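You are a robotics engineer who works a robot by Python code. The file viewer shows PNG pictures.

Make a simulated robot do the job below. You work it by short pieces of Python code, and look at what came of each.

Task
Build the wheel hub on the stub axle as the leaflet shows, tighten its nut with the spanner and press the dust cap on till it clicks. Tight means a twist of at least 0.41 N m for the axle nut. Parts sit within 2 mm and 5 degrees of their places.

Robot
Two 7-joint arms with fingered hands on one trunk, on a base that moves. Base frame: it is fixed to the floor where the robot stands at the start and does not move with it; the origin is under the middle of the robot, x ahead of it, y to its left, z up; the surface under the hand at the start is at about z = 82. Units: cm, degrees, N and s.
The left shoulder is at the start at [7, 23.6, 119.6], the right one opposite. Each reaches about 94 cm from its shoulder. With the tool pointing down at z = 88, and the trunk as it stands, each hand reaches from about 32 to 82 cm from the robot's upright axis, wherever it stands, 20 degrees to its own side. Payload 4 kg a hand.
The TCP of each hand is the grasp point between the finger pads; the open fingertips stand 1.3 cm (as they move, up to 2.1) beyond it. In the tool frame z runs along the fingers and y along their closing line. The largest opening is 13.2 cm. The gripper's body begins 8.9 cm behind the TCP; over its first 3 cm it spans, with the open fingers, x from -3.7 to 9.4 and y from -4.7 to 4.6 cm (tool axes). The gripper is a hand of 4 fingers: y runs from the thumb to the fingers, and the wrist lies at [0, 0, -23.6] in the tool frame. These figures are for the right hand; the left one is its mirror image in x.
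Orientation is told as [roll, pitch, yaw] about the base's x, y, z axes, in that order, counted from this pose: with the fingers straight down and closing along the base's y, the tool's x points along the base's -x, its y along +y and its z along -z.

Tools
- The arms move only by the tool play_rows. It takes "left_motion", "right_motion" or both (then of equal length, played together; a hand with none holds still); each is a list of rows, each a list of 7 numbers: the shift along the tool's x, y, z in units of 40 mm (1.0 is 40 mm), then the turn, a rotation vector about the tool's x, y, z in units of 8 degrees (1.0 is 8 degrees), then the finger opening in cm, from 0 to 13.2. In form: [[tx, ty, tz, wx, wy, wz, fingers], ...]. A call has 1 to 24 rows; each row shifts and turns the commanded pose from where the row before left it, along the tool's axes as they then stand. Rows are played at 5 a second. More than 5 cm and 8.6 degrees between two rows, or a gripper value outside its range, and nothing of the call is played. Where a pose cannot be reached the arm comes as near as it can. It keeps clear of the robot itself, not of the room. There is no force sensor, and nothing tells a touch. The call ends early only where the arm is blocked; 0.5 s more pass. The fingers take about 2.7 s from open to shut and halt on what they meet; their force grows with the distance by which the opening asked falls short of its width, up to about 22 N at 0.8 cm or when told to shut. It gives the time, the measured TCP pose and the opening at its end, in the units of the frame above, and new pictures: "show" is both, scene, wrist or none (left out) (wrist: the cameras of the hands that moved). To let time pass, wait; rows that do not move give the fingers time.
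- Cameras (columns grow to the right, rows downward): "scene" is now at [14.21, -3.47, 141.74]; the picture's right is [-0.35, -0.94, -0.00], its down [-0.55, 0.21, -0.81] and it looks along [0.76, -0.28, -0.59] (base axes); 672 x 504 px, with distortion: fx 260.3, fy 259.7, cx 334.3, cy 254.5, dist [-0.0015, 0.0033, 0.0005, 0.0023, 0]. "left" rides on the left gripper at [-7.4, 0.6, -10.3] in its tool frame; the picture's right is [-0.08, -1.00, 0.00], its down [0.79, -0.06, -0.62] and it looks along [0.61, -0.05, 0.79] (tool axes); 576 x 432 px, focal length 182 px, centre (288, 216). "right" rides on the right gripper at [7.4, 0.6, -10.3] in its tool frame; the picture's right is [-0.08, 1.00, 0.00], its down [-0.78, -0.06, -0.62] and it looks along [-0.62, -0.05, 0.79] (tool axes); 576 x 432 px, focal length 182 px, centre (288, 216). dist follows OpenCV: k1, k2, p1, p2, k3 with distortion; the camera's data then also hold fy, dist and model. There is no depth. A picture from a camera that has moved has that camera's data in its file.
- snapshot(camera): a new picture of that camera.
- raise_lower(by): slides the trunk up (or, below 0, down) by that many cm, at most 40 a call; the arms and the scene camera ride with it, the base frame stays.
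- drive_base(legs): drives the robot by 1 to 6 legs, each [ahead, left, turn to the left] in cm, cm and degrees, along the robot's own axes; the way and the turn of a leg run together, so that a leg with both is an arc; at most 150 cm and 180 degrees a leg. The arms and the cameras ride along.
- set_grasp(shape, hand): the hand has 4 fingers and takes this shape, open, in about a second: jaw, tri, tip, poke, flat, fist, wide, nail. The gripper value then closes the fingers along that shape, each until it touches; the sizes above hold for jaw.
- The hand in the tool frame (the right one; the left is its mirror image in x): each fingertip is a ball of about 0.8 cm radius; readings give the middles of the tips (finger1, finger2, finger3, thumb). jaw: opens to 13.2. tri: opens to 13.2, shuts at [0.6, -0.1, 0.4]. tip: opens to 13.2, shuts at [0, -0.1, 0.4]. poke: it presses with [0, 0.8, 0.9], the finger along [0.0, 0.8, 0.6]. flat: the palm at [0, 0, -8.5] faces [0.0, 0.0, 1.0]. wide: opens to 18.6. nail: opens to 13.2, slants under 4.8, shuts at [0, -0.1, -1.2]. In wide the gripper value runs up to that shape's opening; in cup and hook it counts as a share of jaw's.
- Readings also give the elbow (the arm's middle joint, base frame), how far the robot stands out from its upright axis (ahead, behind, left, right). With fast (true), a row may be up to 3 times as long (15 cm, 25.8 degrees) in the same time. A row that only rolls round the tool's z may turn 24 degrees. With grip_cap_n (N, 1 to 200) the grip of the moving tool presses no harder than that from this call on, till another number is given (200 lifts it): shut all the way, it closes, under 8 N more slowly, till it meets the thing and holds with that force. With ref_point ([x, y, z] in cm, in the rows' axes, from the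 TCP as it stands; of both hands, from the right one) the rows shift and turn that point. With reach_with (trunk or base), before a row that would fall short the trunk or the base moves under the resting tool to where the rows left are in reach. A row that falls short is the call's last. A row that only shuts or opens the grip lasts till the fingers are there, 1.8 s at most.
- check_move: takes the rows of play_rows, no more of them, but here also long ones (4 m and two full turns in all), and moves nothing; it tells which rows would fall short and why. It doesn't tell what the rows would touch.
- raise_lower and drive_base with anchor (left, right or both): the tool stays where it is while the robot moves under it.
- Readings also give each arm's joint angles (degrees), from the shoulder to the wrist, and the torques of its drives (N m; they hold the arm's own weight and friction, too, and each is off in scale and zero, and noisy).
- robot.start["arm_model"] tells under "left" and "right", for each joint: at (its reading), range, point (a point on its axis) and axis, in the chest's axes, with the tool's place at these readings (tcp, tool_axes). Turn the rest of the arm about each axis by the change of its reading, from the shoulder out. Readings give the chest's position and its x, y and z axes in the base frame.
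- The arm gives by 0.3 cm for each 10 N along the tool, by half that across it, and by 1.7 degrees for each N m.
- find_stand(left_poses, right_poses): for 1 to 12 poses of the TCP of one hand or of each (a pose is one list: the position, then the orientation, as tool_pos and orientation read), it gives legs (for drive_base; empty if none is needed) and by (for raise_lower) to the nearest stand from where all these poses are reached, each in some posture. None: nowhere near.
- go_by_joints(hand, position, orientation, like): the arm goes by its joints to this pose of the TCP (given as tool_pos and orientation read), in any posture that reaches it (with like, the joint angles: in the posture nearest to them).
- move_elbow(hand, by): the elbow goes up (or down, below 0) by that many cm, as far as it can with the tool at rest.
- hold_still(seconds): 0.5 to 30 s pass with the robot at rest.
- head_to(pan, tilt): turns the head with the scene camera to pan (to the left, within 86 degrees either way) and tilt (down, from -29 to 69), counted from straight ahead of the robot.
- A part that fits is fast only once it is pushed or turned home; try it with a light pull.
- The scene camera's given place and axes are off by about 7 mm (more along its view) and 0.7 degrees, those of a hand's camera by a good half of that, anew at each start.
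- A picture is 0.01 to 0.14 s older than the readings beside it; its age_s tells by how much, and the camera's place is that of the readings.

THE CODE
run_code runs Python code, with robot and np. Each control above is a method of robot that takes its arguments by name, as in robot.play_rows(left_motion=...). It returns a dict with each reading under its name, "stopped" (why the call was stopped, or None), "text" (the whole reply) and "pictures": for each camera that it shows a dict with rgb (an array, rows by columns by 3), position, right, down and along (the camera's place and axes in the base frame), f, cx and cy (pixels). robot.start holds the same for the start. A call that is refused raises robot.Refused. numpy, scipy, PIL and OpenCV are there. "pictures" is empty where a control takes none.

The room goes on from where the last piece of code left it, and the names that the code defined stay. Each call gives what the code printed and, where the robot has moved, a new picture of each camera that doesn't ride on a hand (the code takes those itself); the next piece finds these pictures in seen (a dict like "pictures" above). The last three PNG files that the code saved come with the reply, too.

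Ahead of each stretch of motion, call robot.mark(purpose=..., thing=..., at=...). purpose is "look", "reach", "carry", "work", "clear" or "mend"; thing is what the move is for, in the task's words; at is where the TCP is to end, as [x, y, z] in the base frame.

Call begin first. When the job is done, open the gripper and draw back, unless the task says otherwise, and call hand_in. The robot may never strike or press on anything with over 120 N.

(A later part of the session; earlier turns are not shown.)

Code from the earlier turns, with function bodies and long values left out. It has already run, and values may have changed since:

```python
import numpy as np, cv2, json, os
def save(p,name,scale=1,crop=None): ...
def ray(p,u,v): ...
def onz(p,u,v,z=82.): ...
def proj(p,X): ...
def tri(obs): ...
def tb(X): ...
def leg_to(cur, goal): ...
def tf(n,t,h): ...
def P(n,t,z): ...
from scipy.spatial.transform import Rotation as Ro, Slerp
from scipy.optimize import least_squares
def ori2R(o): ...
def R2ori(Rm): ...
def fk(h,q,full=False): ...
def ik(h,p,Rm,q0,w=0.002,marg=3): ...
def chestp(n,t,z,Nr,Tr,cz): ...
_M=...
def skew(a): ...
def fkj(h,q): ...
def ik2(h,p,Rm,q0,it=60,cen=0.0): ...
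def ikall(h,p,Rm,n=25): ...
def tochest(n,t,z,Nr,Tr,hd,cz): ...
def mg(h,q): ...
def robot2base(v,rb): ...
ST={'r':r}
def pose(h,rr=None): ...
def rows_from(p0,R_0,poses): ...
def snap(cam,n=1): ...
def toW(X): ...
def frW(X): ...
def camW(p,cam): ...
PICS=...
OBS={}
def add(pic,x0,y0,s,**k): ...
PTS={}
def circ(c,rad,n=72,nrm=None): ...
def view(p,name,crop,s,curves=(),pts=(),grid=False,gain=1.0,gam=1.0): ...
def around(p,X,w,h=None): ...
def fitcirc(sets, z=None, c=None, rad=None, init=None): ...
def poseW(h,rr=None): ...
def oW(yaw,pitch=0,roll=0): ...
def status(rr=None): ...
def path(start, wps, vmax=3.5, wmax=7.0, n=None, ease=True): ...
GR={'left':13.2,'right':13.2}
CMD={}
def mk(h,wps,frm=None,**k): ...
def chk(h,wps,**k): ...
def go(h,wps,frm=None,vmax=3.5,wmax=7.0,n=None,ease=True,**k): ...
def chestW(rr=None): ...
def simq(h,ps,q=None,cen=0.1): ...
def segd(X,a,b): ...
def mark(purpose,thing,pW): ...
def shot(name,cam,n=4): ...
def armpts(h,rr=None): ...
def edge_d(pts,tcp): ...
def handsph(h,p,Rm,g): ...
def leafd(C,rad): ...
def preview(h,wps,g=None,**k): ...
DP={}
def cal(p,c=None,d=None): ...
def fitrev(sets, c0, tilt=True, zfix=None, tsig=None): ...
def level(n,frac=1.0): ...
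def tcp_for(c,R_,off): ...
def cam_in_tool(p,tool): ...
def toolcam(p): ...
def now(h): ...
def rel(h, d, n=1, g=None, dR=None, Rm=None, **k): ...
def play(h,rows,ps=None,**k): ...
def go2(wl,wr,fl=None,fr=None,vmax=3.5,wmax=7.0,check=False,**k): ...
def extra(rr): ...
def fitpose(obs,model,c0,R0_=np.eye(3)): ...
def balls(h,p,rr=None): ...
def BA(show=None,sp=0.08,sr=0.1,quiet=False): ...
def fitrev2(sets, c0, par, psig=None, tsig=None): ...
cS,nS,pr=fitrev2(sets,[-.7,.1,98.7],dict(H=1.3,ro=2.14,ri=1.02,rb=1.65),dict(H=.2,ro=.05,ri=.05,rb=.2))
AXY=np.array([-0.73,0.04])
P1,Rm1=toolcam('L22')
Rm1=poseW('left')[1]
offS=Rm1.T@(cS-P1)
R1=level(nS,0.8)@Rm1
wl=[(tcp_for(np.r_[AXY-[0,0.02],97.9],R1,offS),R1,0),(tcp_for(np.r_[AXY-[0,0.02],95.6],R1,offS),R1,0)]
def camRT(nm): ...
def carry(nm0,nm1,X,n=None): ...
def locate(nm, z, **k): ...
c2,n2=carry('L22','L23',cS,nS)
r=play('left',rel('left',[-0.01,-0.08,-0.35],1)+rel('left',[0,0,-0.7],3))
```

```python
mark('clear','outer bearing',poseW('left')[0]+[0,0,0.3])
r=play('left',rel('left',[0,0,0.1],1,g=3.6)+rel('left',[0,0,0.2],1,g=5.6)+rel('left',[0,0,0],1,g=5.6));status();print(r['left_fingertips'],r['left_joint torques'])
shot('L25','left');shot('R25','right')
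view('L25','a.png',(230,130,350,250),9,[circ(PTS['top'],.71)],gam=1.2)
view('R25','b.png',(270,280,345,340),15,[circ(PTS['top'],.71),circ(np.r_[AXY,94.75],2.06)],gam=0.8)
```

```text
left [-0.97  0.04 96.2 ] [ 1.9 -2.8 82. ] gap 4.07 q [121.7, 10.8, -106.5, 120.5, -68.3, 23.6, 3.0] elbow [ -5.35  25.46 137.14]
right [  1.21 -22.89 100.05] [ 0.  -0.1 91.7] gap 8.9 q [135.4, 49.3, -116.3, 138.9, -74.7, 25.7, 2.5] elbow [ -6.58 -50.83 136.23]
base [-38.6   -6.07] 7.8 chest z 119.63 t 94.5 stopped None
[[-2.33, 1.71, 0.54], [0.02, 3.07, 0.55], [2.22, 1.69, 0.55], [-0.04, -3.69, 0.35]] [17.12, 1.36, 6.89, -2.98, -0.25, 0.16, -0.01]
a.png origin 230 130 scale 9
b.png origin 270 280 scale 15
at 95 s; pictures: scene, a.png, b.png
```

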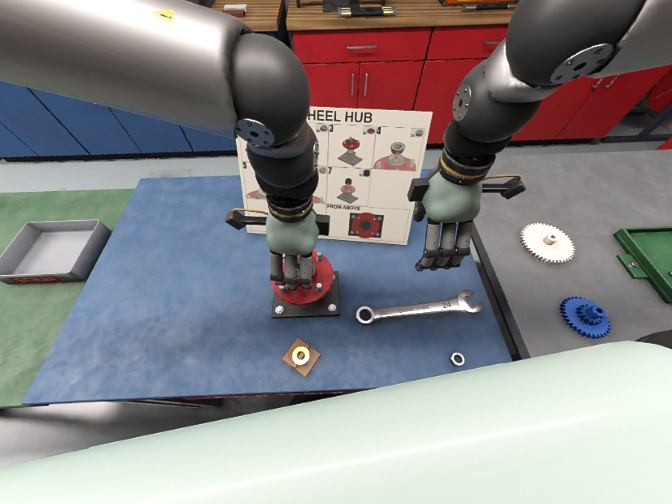

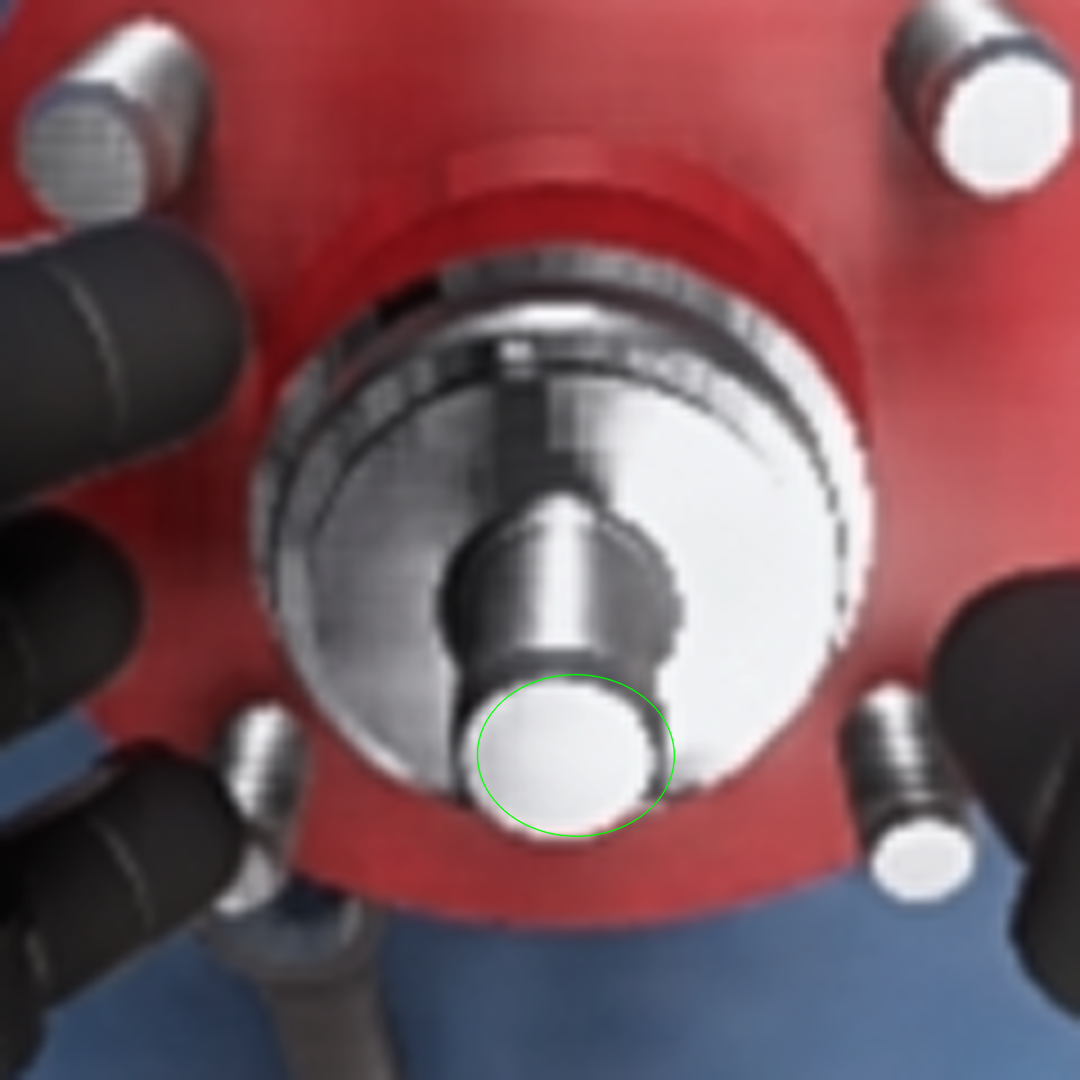

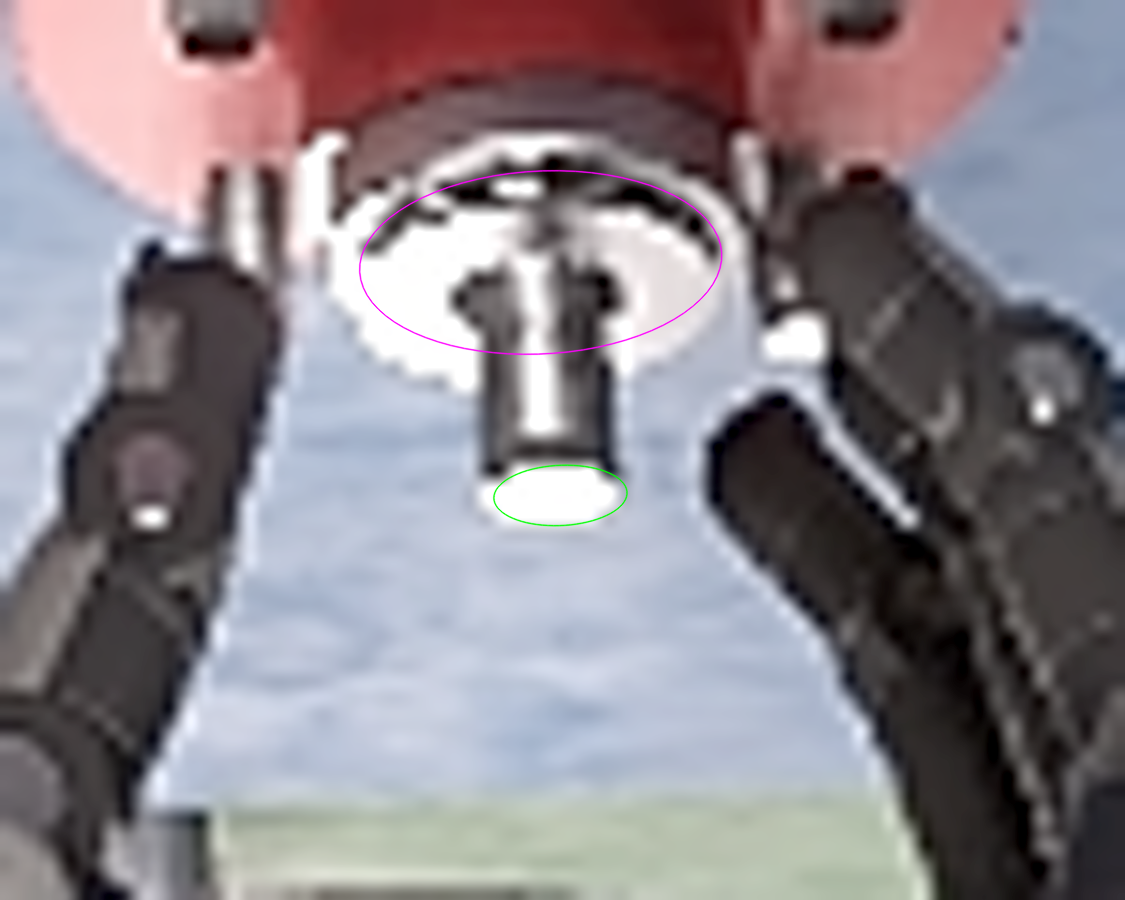

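```python
locate('L25',(230,130,9),hNL=(86,164),hFL=(1006,124),hFR=(922,859),top=(559,760))
locate('R25',(270,280,15),top=(552,495))
Z=(230,130,9);Z2=(270,280,15)
sets=[('L25',Z,0,'ro',[(308,590),(330,490),(400,410),(480,378),(560,372),(660,385),(735,430),(320,670),(380,750)]),
 ('L25',Z,0,'ri',[(440,605),(460,550),(500,512),(620,515),(665,555),(682,610),(665,660),(455,660)]),
 ('R25',Z2,0,'ro',[(380,255),(430,222),(540,200),(650,205),(710,255),(700,335),(640,368),(440,385),(380,350)])]
cO,nO,_=fitrev2(sets,[-.7,.1,95],dict(ro=2.06,ri=1.015),dict(ro=.03,ri=.03),tsig=3)
view('L25','a.png',(230,130,350,250),9,[circ(cO,2.06,nrm=nO),circ(np.r_[AXY,94.7],2.35),circ(np.r_[AXY,94.0],2.55)],gam=1.6)
```

```text
L25 dp [ 0.13 -0.    0.1  -0.02  0.07  0.05] res {'hNL': 0.3, 'hFL': 0.3, 'hFR': 0.0, 'top': 0.5}
R25 dp [ 0.05  0.   -0.01 -0.    0.04 -0.02] res {'top': 0.1}
centre [-0.74  0.04 95.14] tilt [-0.8  -0.74] {'ro': 2.099, 'ri': 1.0} rms px 0.24 sd [0.01 0.02 0.02] [0.87 0.78]
a.png origin 230 130 scale 9
at 95 s; pictures: a.png
```

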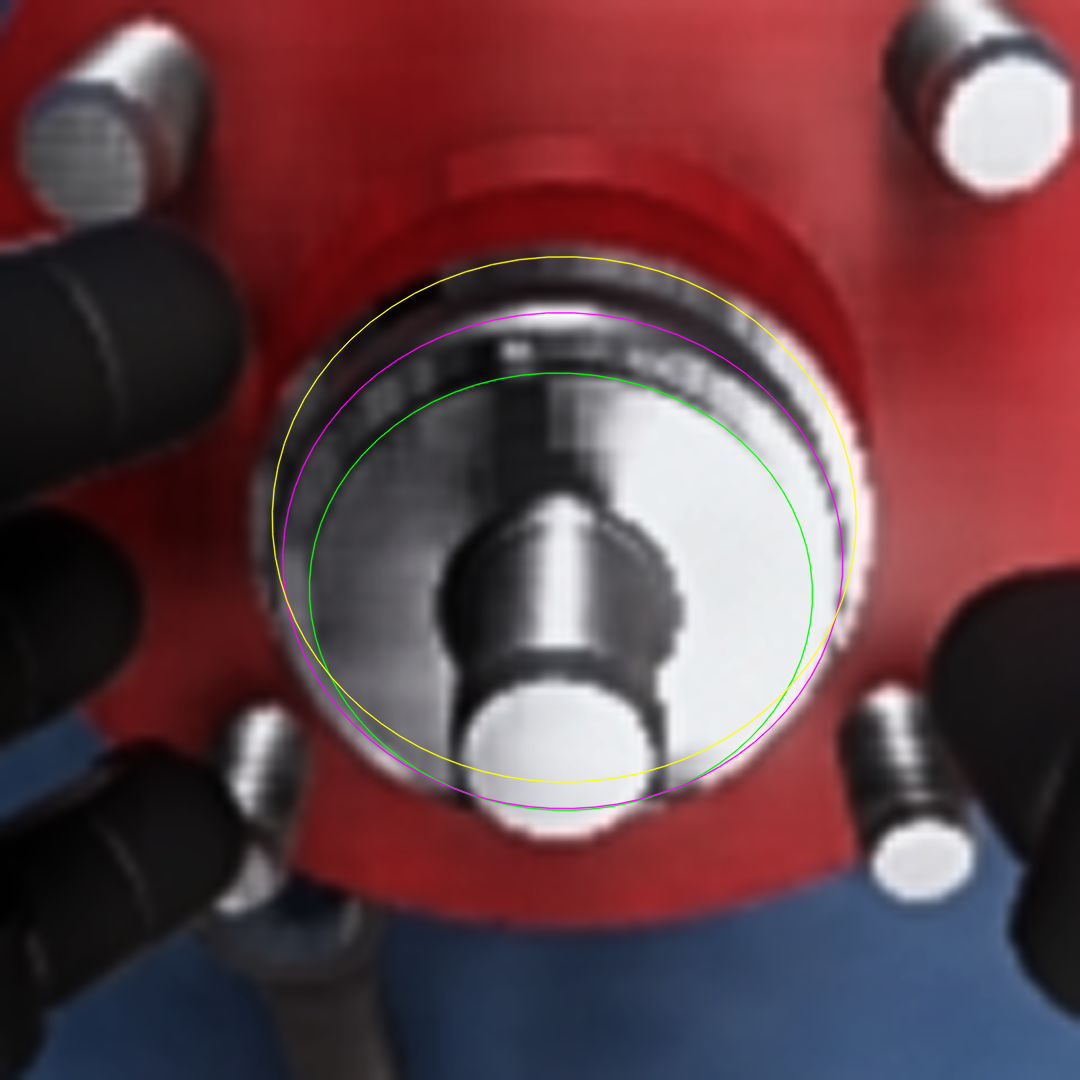

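```python
def inchest(X,st):
    a=np.radians(st[2]);Rc=Ro.from_euler('z',a).as_matrix();return Rc.T@(np.array(X,float)-[st[0]+0.3,st[1],st[3]]),Rc
def reach(h,X,Rm,st,q0):
    p,Rc=inchest(X,st);rg=_M[h]['rg'];mid=rg.mean(1);half=(rg[:,1]-rg[:,0])/2
    def f(q):
        a,b,_,_=fkj(h,q);return np.r_[a-p,20*cv2.Rodrigues(b@(Rc.T@Rm).T)[0].ravel(),0.05*((q-mid)/half)**4]
    s=least_squares(f,np.clip(q0,rg[:,0]+1,rg[:,1]-1),bounds=(rg[:,0],rg[:,1]));return np.round(s.x),round(float(np.linalg.norm(s.fun[:6])),2),round(mg(h,s.x))
qL=np.array(r['left_joint angles']);qR=np.array(r['right_joint angles'])
for st in [(-38.6,-6.07,7.8,119.6),(-49.5,-7.6,7.8,119.6),(-50,-3,0,119.6),(-52,-3,0,119.6),(-50,-3,0,126)]:
    print(st)
    for nm,h,X,yw in [('washer','left',(-14.5,.9,84),-37),('washer','left',(-14.5,.9,84),143),('axleL','left',(-.7,0,99),90),('nut','right',(-16.3,-30,83.3),90),('nut up','right',(-16.3,-30,90),90),('nut mid','right',(-9,-16,97),90),('axleR','right',(-.7,0,98),90),('span','right',(-5.5,-25,83.3),96),('span end','right',(-11.5,-6,96.5),30)]:
        print('   ',nm,*reach(h,X,oW(yw),st,qL if h=='left' else qR))
```

```text
(-38.6, -6.07, 7.8, 119.6)
    washer [ 104.    4. -112.  140.  -66.   -6.  -93.] 0.0 4
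    washer [ 106.    4. -113.  140.  -64.   -6.   87.] 0.0 4
    axleL [ 126.   13. -108.  121.  -64.   26.   11.] 0.0 20
    nut [ 70.  73. -91. 144. -84.  -5. -12.] 6.89 0
    nut up [ 103.   72. -109.  144.  -84.   17.  -11.] 8.97 0
    nut mid [109.  34. -89. 144. -84.  25.  29.] 2.76 0
    axleR [ 120.   11. -103.  118.  -69.   23.   26.] 0.0 15
    span [  87.   57. -100.  144.  -84.  -10.   -2.] 0.59 0
    span end [ 127.   14. -102.  143.  -59.   20.  109.] 0.0 1
(-49.5, -7.6, 7.8, 119.6)
    washer [ 114.    9. -123.  125.  -53.    4. -114.] 0.0 19
    washer [ 103.   14. -113.  124.  -67.    0.   63.] 0.0 17
    axleL [ 122.    9. -113.   99.  -68.   29.   -9.] 0.0 16
    nut [ 85.  66. -99. 144. -84. -10.  -4.] 0.68 0
    nut up [ 107.   65. -106.  144.  -84.    8.   -4.] 2.27 0
    nut mid [ 128.   34. -116.  132.  -66.   21.   13.] 0.0 12
    axleR [ 120.    7. -112.   97.  -69.   27.    6.] 0.0 15
    span [ 107.   48. -122.  126.  -68.   -2.  -14.] 0.0 16
    span end [ 122.   17. -108.  125.  -66.   21.   85.] 0.0 18
(-50, -3, 0, 119.6)
    washer [ 113.    9. -123.  126.  -54.    3. -106.] 0.0 18
    washer [ 103.   14. -113.  125.  -67.    0.   72.] 0.0 17
    axleL [ 121.   13. -112.  101.  -70.   27.   -3.] 0.0 14
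    nut [ 108.   61. -124.  139.  -71.   -8.  -15.] 0.0 5
    nut up [ 124.   61. -126.  144.  -74.    5.  -12.] 0.0 0
    nut mid [ 125.   32. -114.  128.  -69.   21.    3.] 0.0 15
    axleR [ 120.    4. -112.   94.  -68.   29.    0.] 0.0 16
    span [ 107.   44. -122.  119.  -67.    1.  -24.] 0.0 17
    span end [ 117.   18. -102.  123.  -73.   19.   76.] 0.0 11
(-52, -3, 0, 119.6)
    washer [ 115.    9. -125.  123.  -52.    5. -109.] 0.0 21
    washer [ 104.   15. -113.  122.  -67.    1.   68.] 0.0 17
    axleL [ 124.   10. -118.   97.  -65.   31.   -5.] 0.0 19
    nut [ 108.   59. -124.  136.  -71.   -6.  -17.] 0.0 8
    nut up [ 123.   59. -126.  140.  -73.    6.  -14.] 0.0 4
    nut mid [ 123.   32. -114.  123.  -70.   21.   -1.] 0.0 14
    axleR [ 120.    3. -114.   90.  -68.   30.   -4.] 0.0 16
    span [ 104.   43. -119.  115.  -68.    2.  -27.] 0.0 16
    span end [ 116.   18. -103.  119.  -73.   19.   72.] 0.0 11
(-50, -3, 0, 126)
    washer [ 101.    9. -124.  121.  -56.   -6. -110.] 0.0 23
    washer [  93.   13. -115.  120.  -67.   -9.   67.] 0.0 17
    axleL [ 113.   13. -113.  101.  -69.   19.   -3.] 0.0 15
    nut [  94.   59. -123.  133.  -67.  -17.  -21.] 0.0 11
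    nut up [ 108.   61. -124.  140.  -72.   -7.  -15.] 0.0 4
    nut mid [ 117.   31. -118.  127.  -65.   11.    3.] 0.0 17
    axleR [ 107.    5. -106.   92.  -75.   16.   -3.] 0.0 9
    span [  98.   42. -124.  114.  -61.   -5.  -27.] 0.0 23
    span end [ 112.   15. -110.  123.  -67.   11.   76.] 0.0 17
at 95 s; pictures: none, as the robot has not moved
```

```python
def baseW(rr=None):
    b=(rr or ST['r'])['robot x, y, heading'];return np.r_[toW([b[0],b[1],0])[:2],(b[2]-151.6+180)%360-180]
p,Rm=poseW('left')
mark('clear','outer bearing',[-1,0,101])
r=go('left',[(np.array([-1.0,0.2,101.]),oW(92),6)],vmax=2.0,wmax=4)
mark('reach','washer',[-13.8,-2.1,101])
lg=leg_to(baseW(),[-52,-3,0]);print(lg)
r=robot.drive_base(legs=[lg]);ST['r']=r;extra(r)
r=robot.set_grasp(shape='tip',hand='left');ST['r']=r;GR['left']=13.2;status();print(r['left_fingertips'])
shot('L26','left');shot('R26','right');shot('s26','scene')
view('L26','a.png',(0,0,576,432),2,pts=[PTS[k] for k in('wL','wF','wR','wN','top','pNL')],gam=0.9)
view('R26','b.png',(0,0,576,432),2,pts=[PTS[k] for k in('nut','ring','top','pNR','pFR')],gam=0.9)
```

```text
[-13.16978620695623, 3.9719221751965565, -7.800000000000011]
left [-13.76  -1.73 101.23] [-0.2 -0.3 84.2] gap 13.02 q [126.2, 15.6, -101.7, 122.3, -69.5, 28.1, 12.2] elbow [-16.86  26.76 139.35]
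right [-14.65 -24.92 100.17] [ 0.1 -0.1 84.2] gap 8.87 q [135.6, 49.3, -116.2, 138.8, -74.8, 26.0, 2.4] elbow [-26.18 -51.12 136.01]
base [-51.93  -3.37] 0.2 chest z 119.32 t 98.5 stopped None
[[-2.23, 9.72, -0.8], [0.0, 7.27, 0.57], [2.25, 9.92, -0.91], [0.06, -7.18, 0.49]]
a.png origin 0 0 scale 2
b.png origin 0 0 scale 2
at 99 s; pictures: scene, a.png, b.png
```

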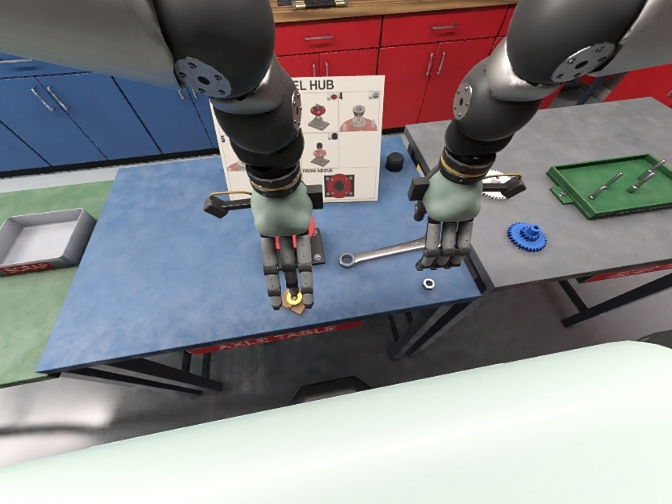

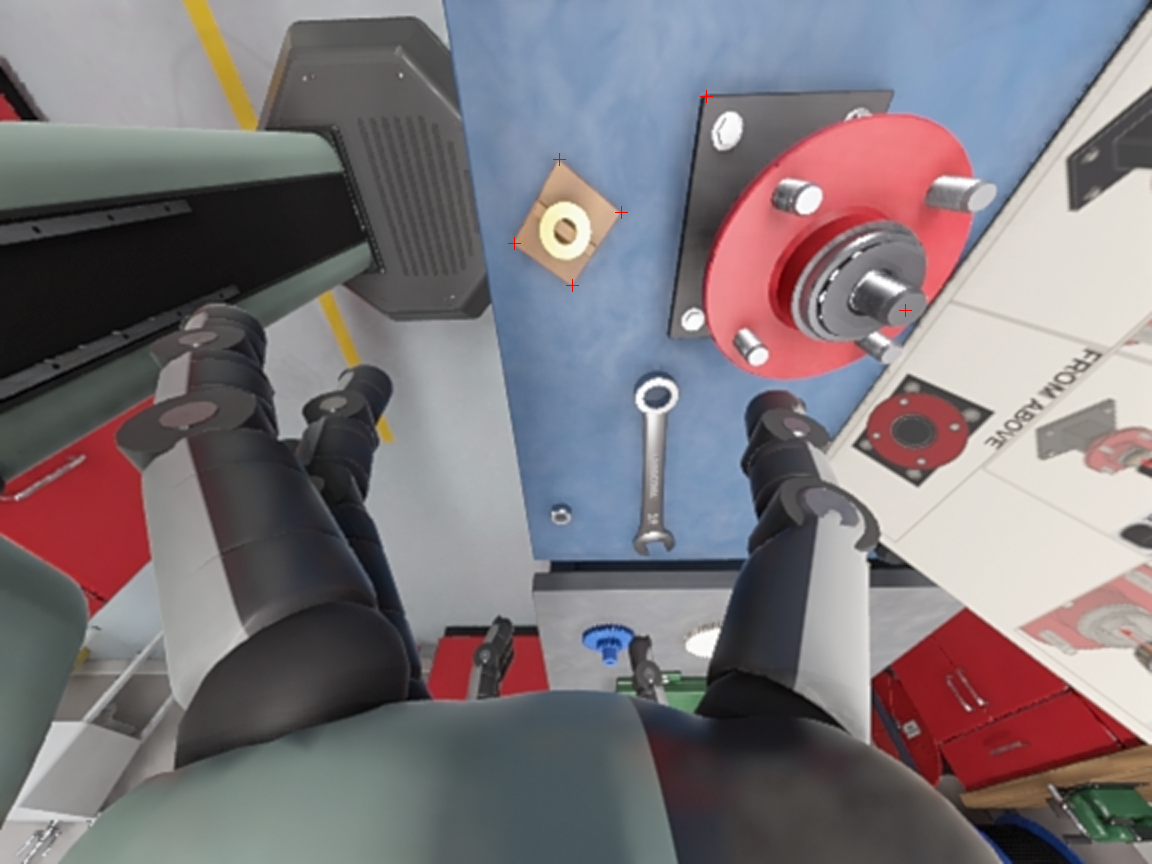

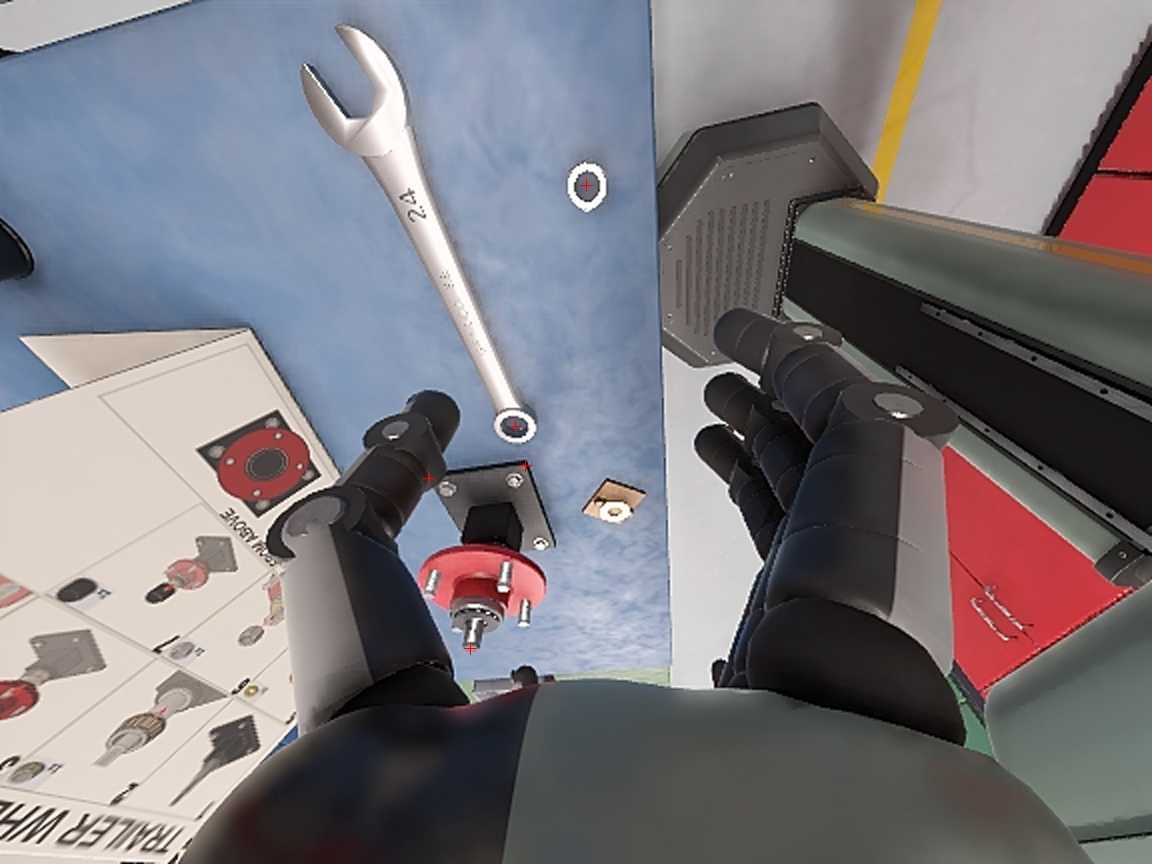

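```python
view('L26','a.png',(250,70,320,150),13,gam=1.3)
view('R26','b.png',(270,70,320,115),20,gam=1.3)
view('R26','c.png',(135,0,285,235),5,gam=1.5)
```

```text
a.png origin 250 70 scale 13
b.png origin 270 70 scale 20
c.png origin 135 0 scale 5
at 99 s; pictures: a.png, b.png, c.png
```

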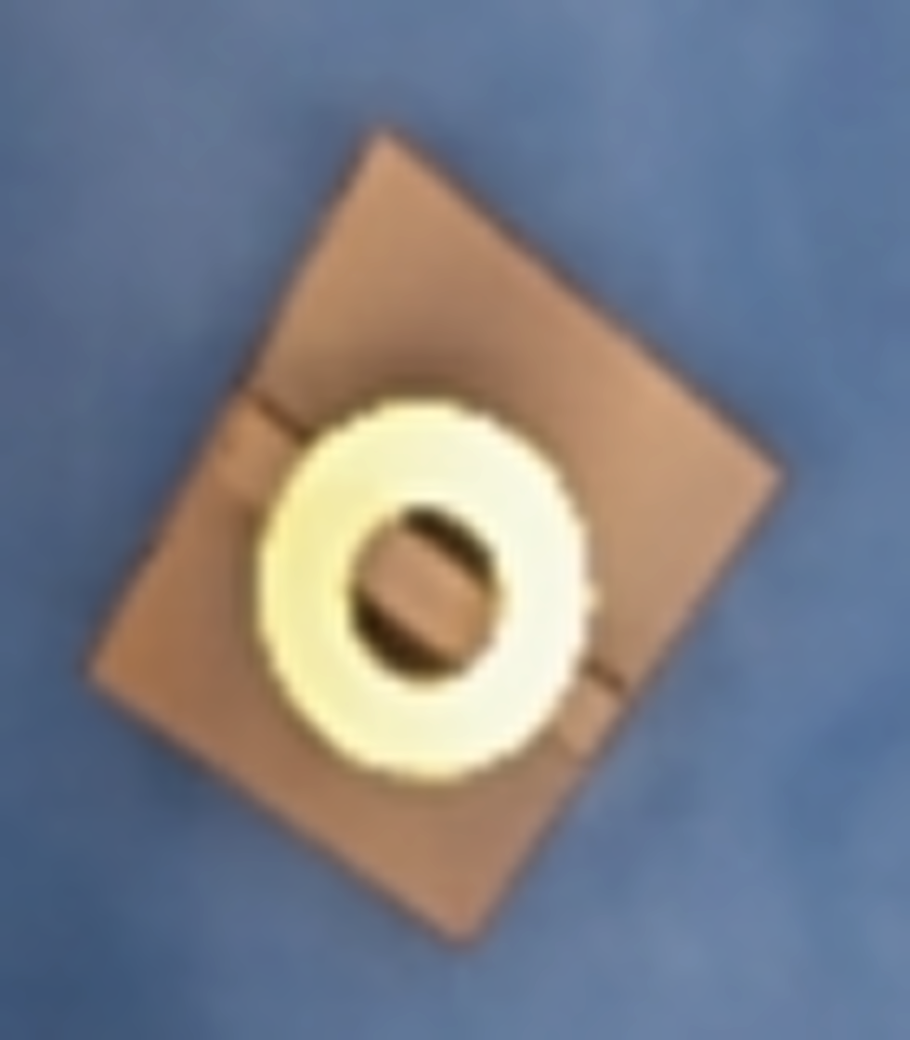

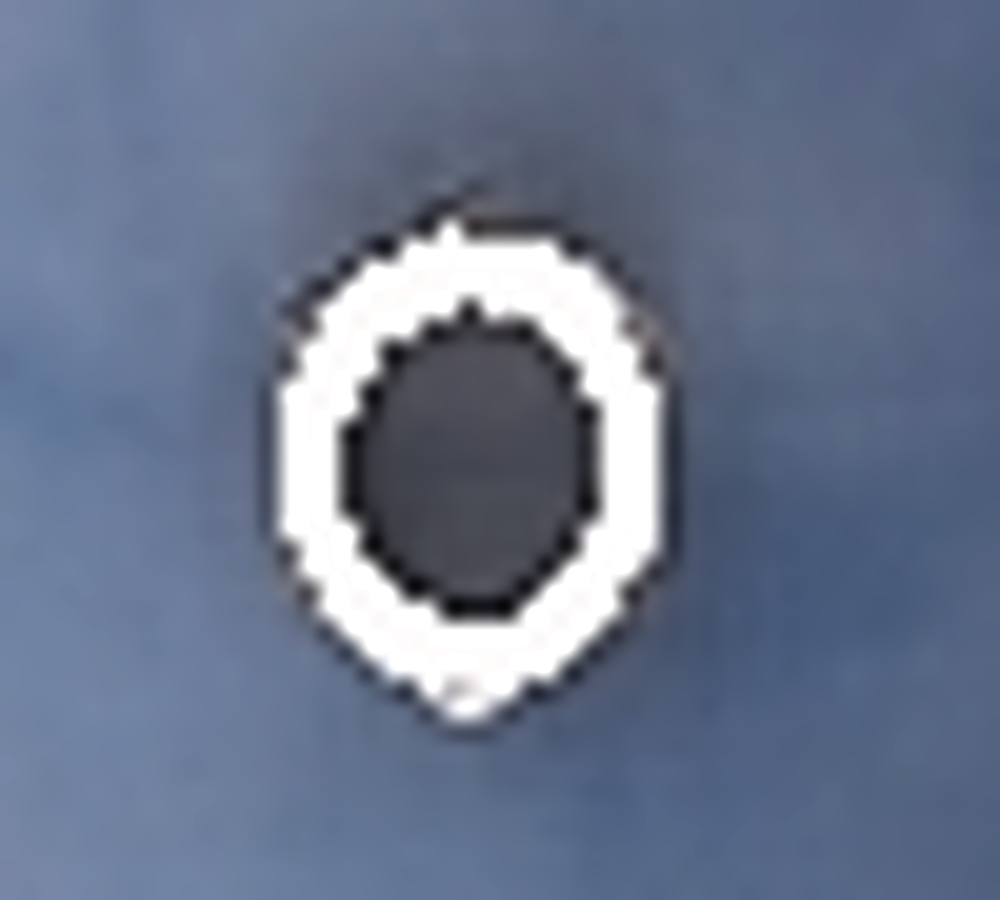

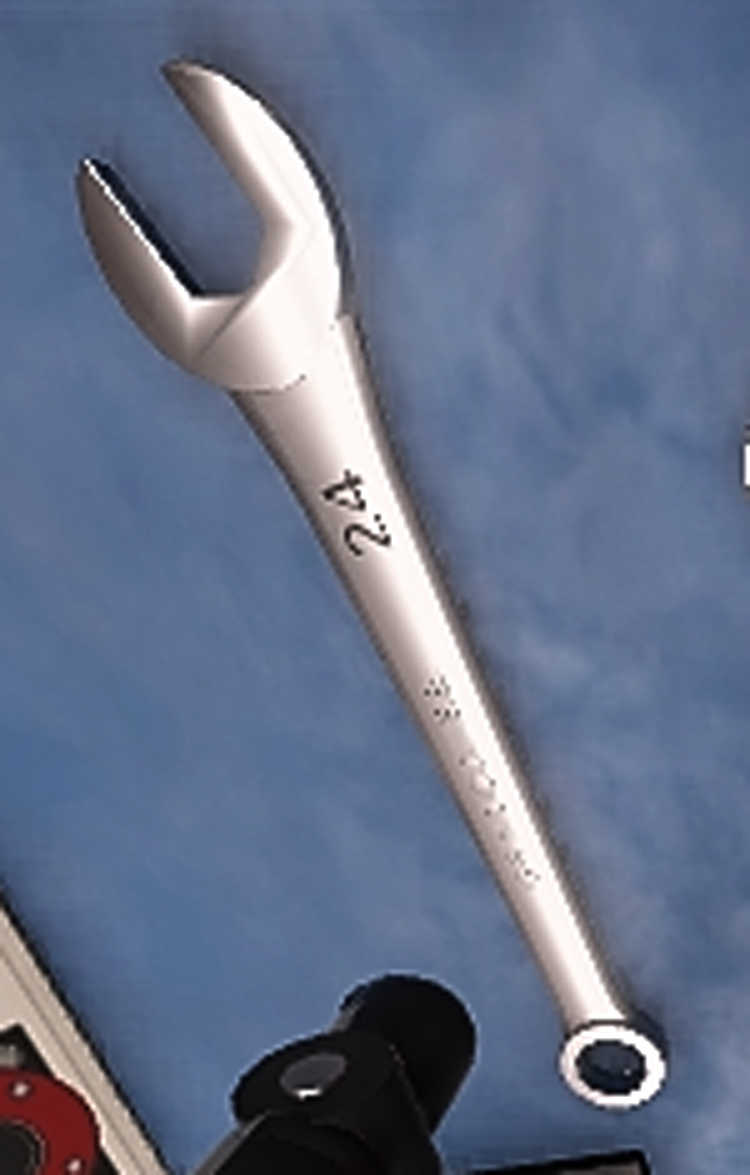

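```python
locate('L26',(250,70,13),wL=(381,127),wF=(787,477),wR=(464,948),wN=(84,677),wash=(425,594))
add('L26',0,0,2,pNL=(704,96),pFL=(893,91),top=(906,309),hNL=(809,199),hFL=(983,197),hNR=(758,354),ring=(657,395.5));locate('L26',(0,0,1))
add('R26',0,0,2,pNR=(526,462),ring=(515.5,426),wash=(616,511));locate('R26',(0,0,1))
Z=(250,70,13)
wo=fitcirc([('L26',Z,[(257,585),(300,450),(420,398),(545,455),(591,595),(548,730),(430,783),(305,725)]),('L22',(150,40,5),[(143,470),(160,430),(195,421),(240,440),(270,495),(255,540),(222,550),(165,522)]),('R4',(400,70,5),[(591,400),(610,360),(660,322),(700,316),(722,340),(700,385),(650,418),(610,421)])],init=83.6);print('washer',wo)
print(fitcirc([('L26',Z,[(350,592),(372,532),(425,506),(480,535),(500,595),(478,657),(426,682),(372,655)])],z=wo[0][2]))
pc=cal(PICS['L26']);a=onz(pc,250+245/13,70+395/13,83.3);b=onz(pc,250+625/13,70+697/13,83.3);print('rail',a,b,np.degrees(np.arctan2(b[1]-a[1],b[0]-a[0])))
print('stand edges',[np.degrees(np.arctan2(*(PTS[m]-PTS[n])[1::-1])) for m,n in(('wF','wL'),('wR','wN'))])
pc=cal(PICS['R26'])
for z in (83.0,83.4):
    print(z,[onz(pc,270+U/20,70+V/20,z)[:2] for U,V in[(471,465),(463,728),(470,195),(275,560),(275,345),(670,350),(670,570)]])
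print(tri([(pc,270+471/20,70+465/20),(cal(PICS['L26']),561/2,515.5/2),(cal(PICS['s5']),*OBS[('s5','nut')]),(cal(PICS['R3']),534/2,319/2)][:3]))
view('L26','a.png',(265,245,295,270),30,gam=0.8);view('s26','b.png',(415,272,445,297),30,gam=0.8)
```

```text
L26 dp [ 0.03 -0.02  0.02  0.01  0.04 -0.  ] res {'wL': 0.2, 'wF': 0.3, 'wR': 0.3, 'wN': 0.2, 'wash': 0.2}
L26 dp [ 0.04  0.04  0.09  0.13 -0.01  0.06] res {'wL': 0.1, 'wF': 0.4, 'wR': 0.3, 'wN': 0.2, 'wash': 0.2, 'pNL': 0.7, 'pFL': 0.3, 'top': 0.3, 'hNL': 0.3, 'hFL': 0.7, 'hNR': 1.1, 'ring': 0.3}
R26 dp [-0.02  0.06  0.02 -0.06 -0.05  0.  ] res {'pNR': 1.2, 'ring': 0.3, 'wash': 0.5}
washer (array([-14.43,   0.85,  83.76,   1.8 ]), 0.095)
(array([-14.45,   0.86,  83.76,   0.8 ]), 0.012)
rail [-16.22   2.63  83.3 ] [-12.34  -0.25  83.3 ] -36.607973163788145
stand edges [np.float64(-36.44904616691484), np.float64(-36.5780273205871)]
83.0 [array([-16.33, -29.91]), array([-16.05, -28.51]), array([-16.55, -31.26]), array([-15.02, -29.64]), array([-15.24, -30.74]), array([-17.64, -30.27]), array([-17.49, -29.13])]
83.4 [array([-16.32, -29.95]), array([-16.04, -28.57]), array([-16.54, -31.27]), array([-15.03, -29.68]), array([-15.25, -30.76]), array([-17.61, -30.3 ]), array([-17.47, -29.17])]
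(array([-16.32, -29.95,  83.09]), [0.2528447395669045, 0.15535327675865704, 0.3010031290435431])
a.png origin 265 245 scale 30
b.png origin 415 272 scale 30
at 99 s; pictures: a.png, b.png
```

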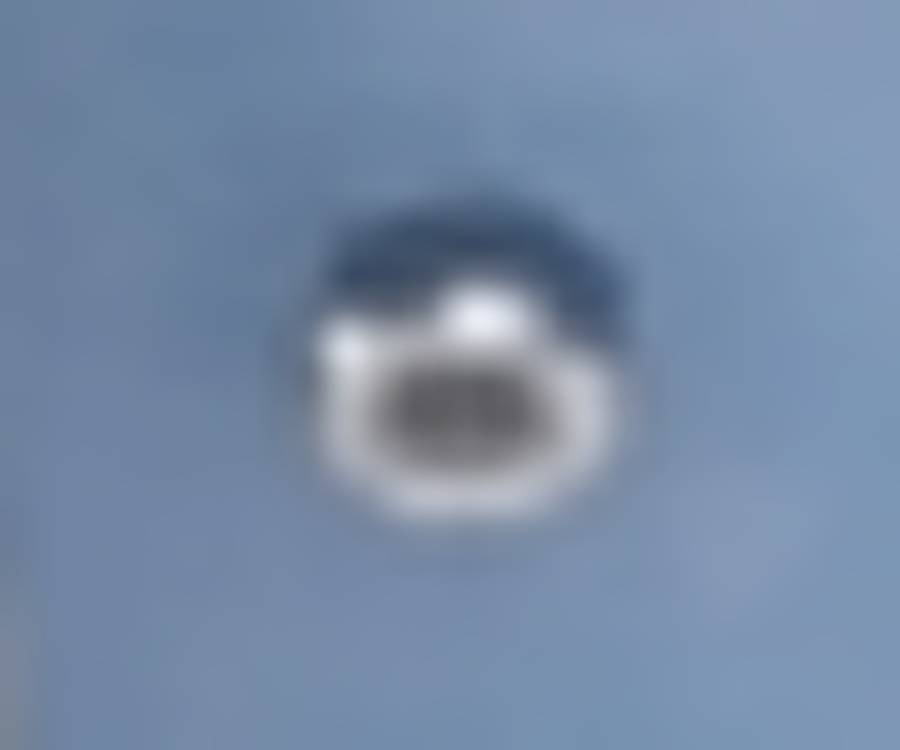

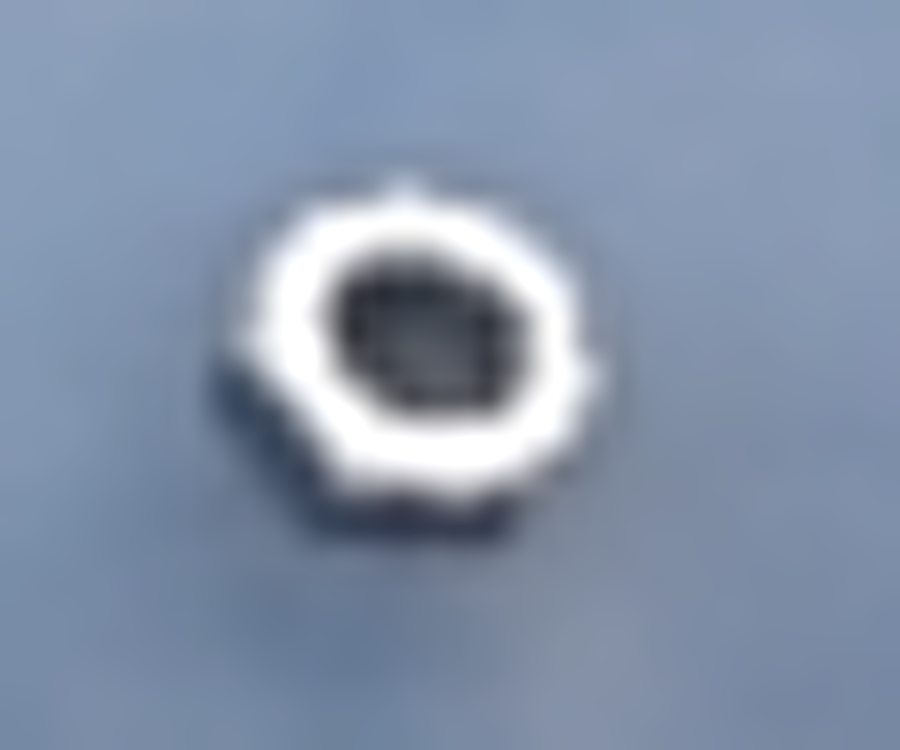

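```python
WA=np.array([-14.45,0.86,83.55]);NU=np.array([-16.32,-29.95,82.2])
wl=[(WA+[0,-0.5,10],oW(130),6.5),(WA+[0,0,3.8],oW(143.4),5.2)]
wr=[(NU+[0.6,1.5,11],oW(80),6),(NU+[0,0,5.0],oW(79),4.2)]
mark('reach','washer (left hand), axle nut (right hand)',wl[-1][0])
r=robot.set_grasp(shape='tip',hand='right');ST['r']=r;GR['right']=13.2
if go2(wl,wr,vmax=2.5,check=True):
    r=go2(wl,wr,vmax=2.5);status();print(r['left_fingertips'],r['right_fingertips'])
    shot('L27','left');shot('R27','right');shot('s27','scene')
    view('L27','a.png',(210,110,370,250),7,balls('left','L27')+[circ(WA+[0,0,.17],1.8)],gam=1.0)
    view('R27','b.png',(230,130,350,240),9,balls('right','R27')+[circ(NU+[0,0,1],1.2)],gam=1.0)
```

```text
11 rows every row is in reach
left 
left [-14.37   0.81  87.49] [ -0.1  -0.1 143.4] gap 5.42 q [108.3, 16.1, -110.3, 125.2, -67.8, 5.9, 70.3] elbow [-12.07  27.24 129.18]
right [-16.39 -30.11  87.13] [ 0.1  0.1 78.9] gap 4.04 q [122.0, 57.3, -130.7, 140.5, -69.2, 0.7, -1.3] elbow [-25.99 -55.   128.33]
base [-51.93  -3.37] 0.2 chest z 119.31 t 102.1 stopped None
[[-2.29, 10.0, -1.02], [-0.03, 3.56, 0.47], [2.35, 10.05, -1.15], [0.03, -3.7, 0.44]] [[2.24, 9.9, -0.92], [-0.04, 2.54, 0.48], [-2.31, 10.02, -0.97], [-0.04, -3.18, 0.31]]
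a.png origin 210 110 scale 7
b.png origin 230 130 scale 9
at 102 s; pictures: scene, a.png, b.png
```

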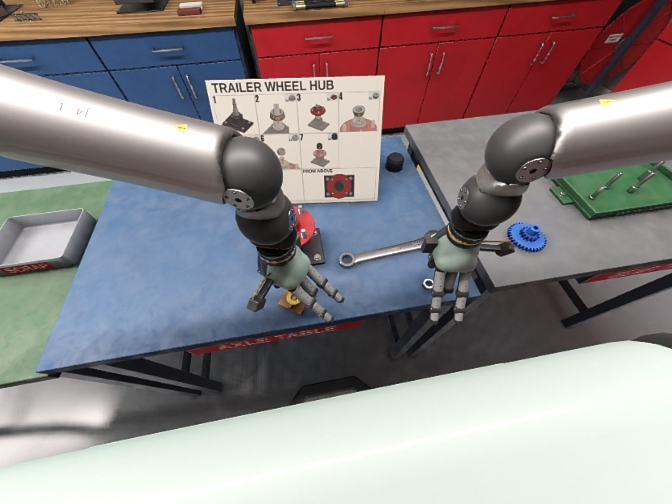

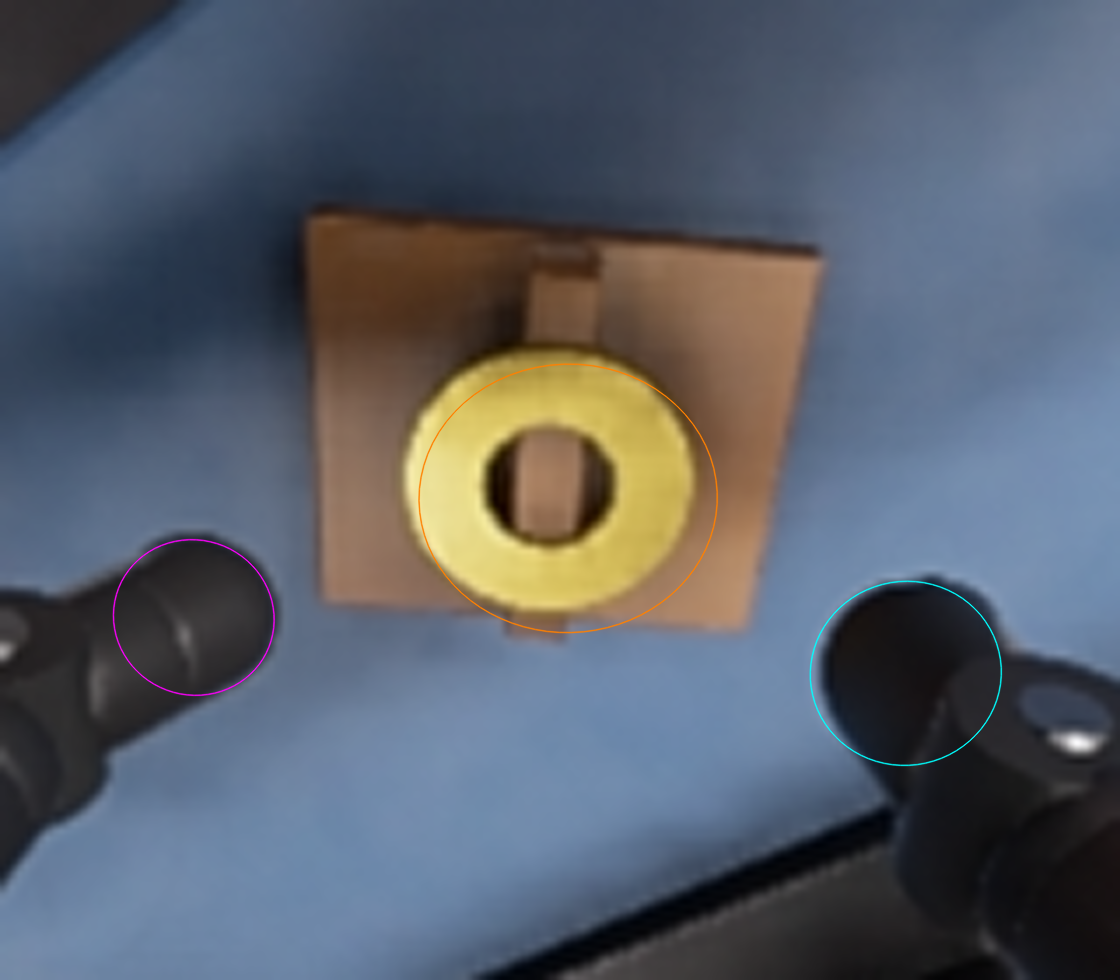

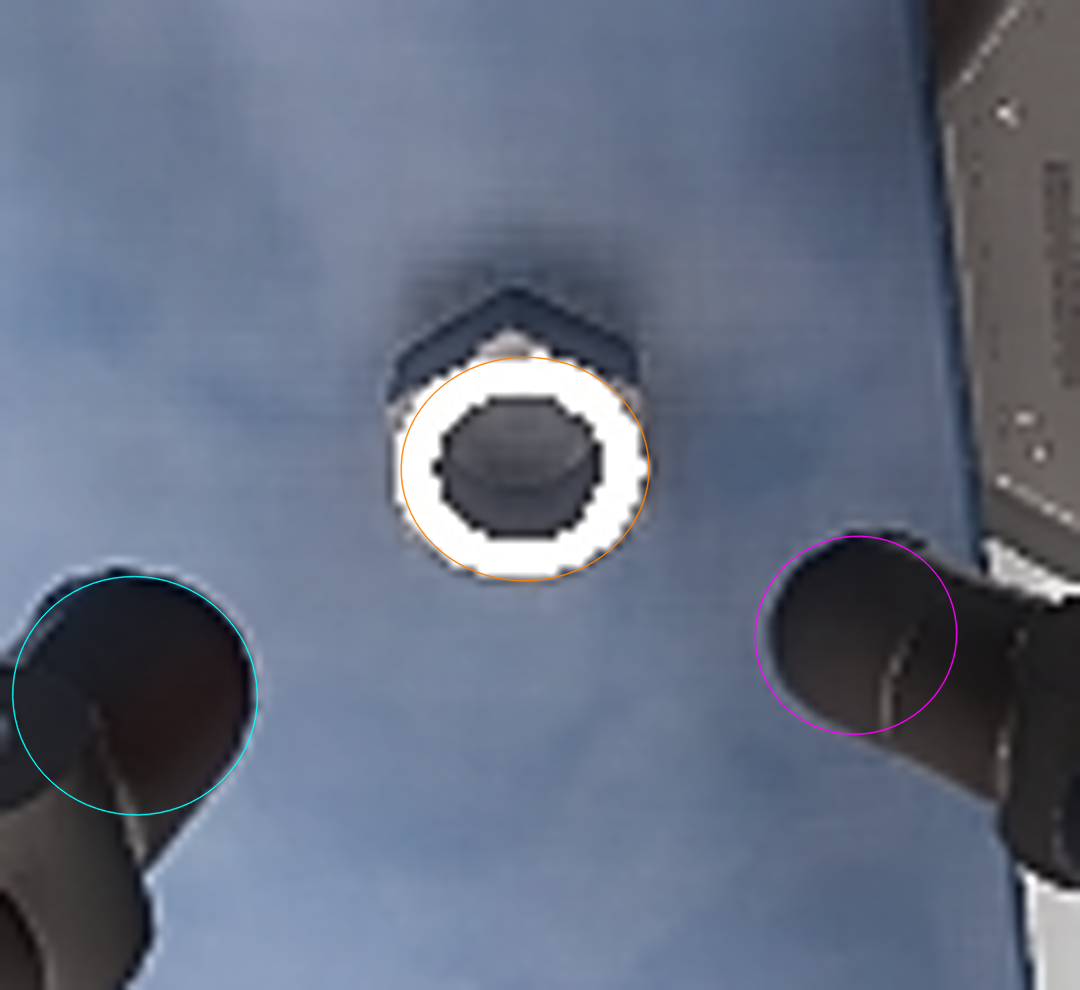

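```python
def locate(nm,z,sp=0.13,**k):
    add(nm,*z,**k);PICS[nm]['name']=nm;ks=[n for (p,n) in OBS if p==nm and n in PTS]
    def f(d): return np.r_[((proj(cal(PICS[nm],d=d),[PTS[n] for n in ks])-[OBS[(nm,n)] for n in ks])/0.35).ravel(),d/([sp]*3+[0.12]*3)]
    s=least_squares(f,np.zeros(6),loss='soft_l1',f_scale=2);DP[nm]=s.x;print(nm,'dp',s.x,'res',dict(zip(ks,np.round(np.linalg.norm(s.fun[:-6].reshape(-1,2),axis=1)*.35,1).tolist())))
def toolfit(nm): return toolcam(cal(PICS[nm],c=np.zeros(6)))
Z=(210,110,7)
locate('L27',Z,wN=(304,215),wL=(826,261),wF=(750,630),wR=(322,601),wash=(550,486))
print(toolfit('L27')[0],toolcam('L27')[0],poseW('left')[0],CMD['left'][0])
cW,nW,prW=fitrev2([('L27',Z,0,'ro',[(403,480),(440,390),(550,346),(655,388),(696,480),(655,572),(548,612),(445,573)]),('L27',Z,0,'ri',[(483,486),(503,442),(550,425),(598,443),(616,487),(596,531),(549,548),(502,531)]),
  ('L26',(250,70,13),0,'ro',[(257,585),(300,450),(420,398),(545,455),(591,595),(548,730),(430,783),(305,725)]),('L22',(150,40,5),0,'ro',[(143,470),(160,430),(195,421),(240,440),(270,495),(255,540),(222,550),(165,522)])],WA,dict(ro=1.8,ri=.83),dict(ro=.2,ri=.2),tsig=0.3)
Z=(230,130,9);pc=cal(PICS['R27'])
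print(tri([(pc,230+519/9,130+467/9),(cal(PICS['R26']),270+471/20,70+465/20),(cal(PICS['L26']),265+465/30,245+418/30),(cal(PICS['s26']),415+427/30,272+335/30)]))
cN,nN,prN=fitrev2([('R27',Z,'H','ri',[(433,467),(460,415),(520,393),(580,413),(606,467),(580,520),(518,542),(460,522)]),('R27',Z,0,'ri',[(450,452),(480,480),(520,489),(560,480),(592,452)]),('R27',Z,'H','ro',[(396,467),(420,540),(520,579),(620,535),(647,467),(440,380),(600,380)])],NU,dict(H=1.0,ri=.82,ro=1.2),dict(H=.3,ri=.1,ro=.01),tsig=0.3)
print([onz(pc,230+U/9,130+V/9,cN[2])[:2]-cN[:2] for U,V in[(515,283),(397,358),(637,352)]],toolcam('R27')[0],poseW('right')[0],CMD['right'][0])
```

```text
L27 dp [ 0.2   0.17  0.29 -0.04  0.02 -0.01] res {'wN': 0.7, 'wL': 0.2, 'wF': 0.3, 'wR': 0.2, 'wash': 0.4}
[-14.24   0.69  87.11] [-14.62   0.69  87.23] [-14.37   0.81  87.49] [-14.45   0.86  87.35]
centre [-14.45   0.84  83.72] tilt [0.04 0.04] {'ro': 1.746, 'ri': 0.802} rms px 0.23 sd [0.   0.01 0.02] [0.29 0.3 ]
(array([-16.33, -30.02,  83.3 ]), [0.7922152937219213, 0.8429079466649704, 0.1271990240333356, 0.17908611383962617])
centre [-16.31 -30.09  82.26] tilt [0.02 0.03] {'H': 1.127, 'ri': 0.808, 'ro': 1.2} rms px 0.16 sd [0.03 0.1  0.22] [0.29 0.3 ]
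[array([-0.33, -1.37]), array([ 0.99, -0.95]), array([-1.3 , -0.37])] [-16.42 -30.14  87.11] [-16.39 -30.11  87.13] [-16.32 -29.95  87.2 ]
at 102 s; pictures: none, as the robot has not moved
```

```python
WA=np.array([-14.45,0.85,83.57]);NU=np.array([-16.32,-30.07,82.22])
Rn=oW(76.2);tr=NU+[0,0,1.5]+Rn[:,1]*0.15;tl=WA+[0,0,0.47]
fl=(np.array([-14.33,0.72,87.27]),poseW('left')[1]);fr=(np.array([-16.41,-30.13,87.12]),poseW('right')[1])
r=go2([(tl,oW(143.4),4.7)],[(tr,Rn,3.6)],fl=fl,fr=fr,vmax=1.1);status();print(r['left_fingertips'],r['right_fingertips'],r['left_joint torques'],r['right_joint torques'])
shot('L28','left');shot('R28','right')
def intool(nm,X): P_,Rm=toolcam(nm);return P_+Rm@np.array(X)
def tcirc(nm,X,rad): P_,Rm=toolcam(nm);return circ(P_+Rm@np.array(X),rad,nrm=-Rm[:,2])
view('L28','a.png',(220,130,360,260),8,balls('left','L28')+[tcirc('L28',[0,0,.32],1.75)],gam=1.0)
view('R28','b.png',(230,150,350,250),9,balls('right','R28')+[tcirc('R28',[0,-.15,.38],1.2)],gam=1.0)
view('R28','c.png',(270,290,350,345),14,gam=0.7)
print(toolcam('L28')[0],toolcam('R28')[0])
```

```text
left [-14.64   1.04  84.07] [  0.2   0.3 143.4] gap 4.51 q [104.6, 15.6, -112.9, 124.5, -66.3, 0.9, 69.4] elbow [-11.21  27.07 126.88]
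right [-16.43 -29.74  83.9 ] [ 0.   0.1 76. ] gap 3.7 q [114.1, 56.8, -129.0, 138.5, -68.1, -5.0, 0.4] elbow [-24.52 -54.13 125.93]
base [-51.93  -3.37] 0.2 chest z 119.19 t 103.4 stopped None
[[-2.29, 10.19, -1.22], [0.02, 3.08, 0.7], [2.34, 10.28, -1.15], [0.0, -3.36, 0.34]] [[2.27, 9.72, -0.8], [0.05, 2.61, 0.51], [-2.34, 9.99, -1.02], [-0.01, -2.8, 0.46]] [16.75, 1.11, 6.85, 0.05, 0.12, 0.06, -0.06] [11.97, -2.22, 7.34, 0.19, -0.08, 0.02, 0.03]
a.png origin 220 130 scale 8
b.png origin 230 150 scale 9
c.png origin 270 290 scale 14
[-14.8    0.9   84.03] [-16.38 -29.74  83.72]
at 103 s; pictures: scene, a.png, b.png, c.png
```

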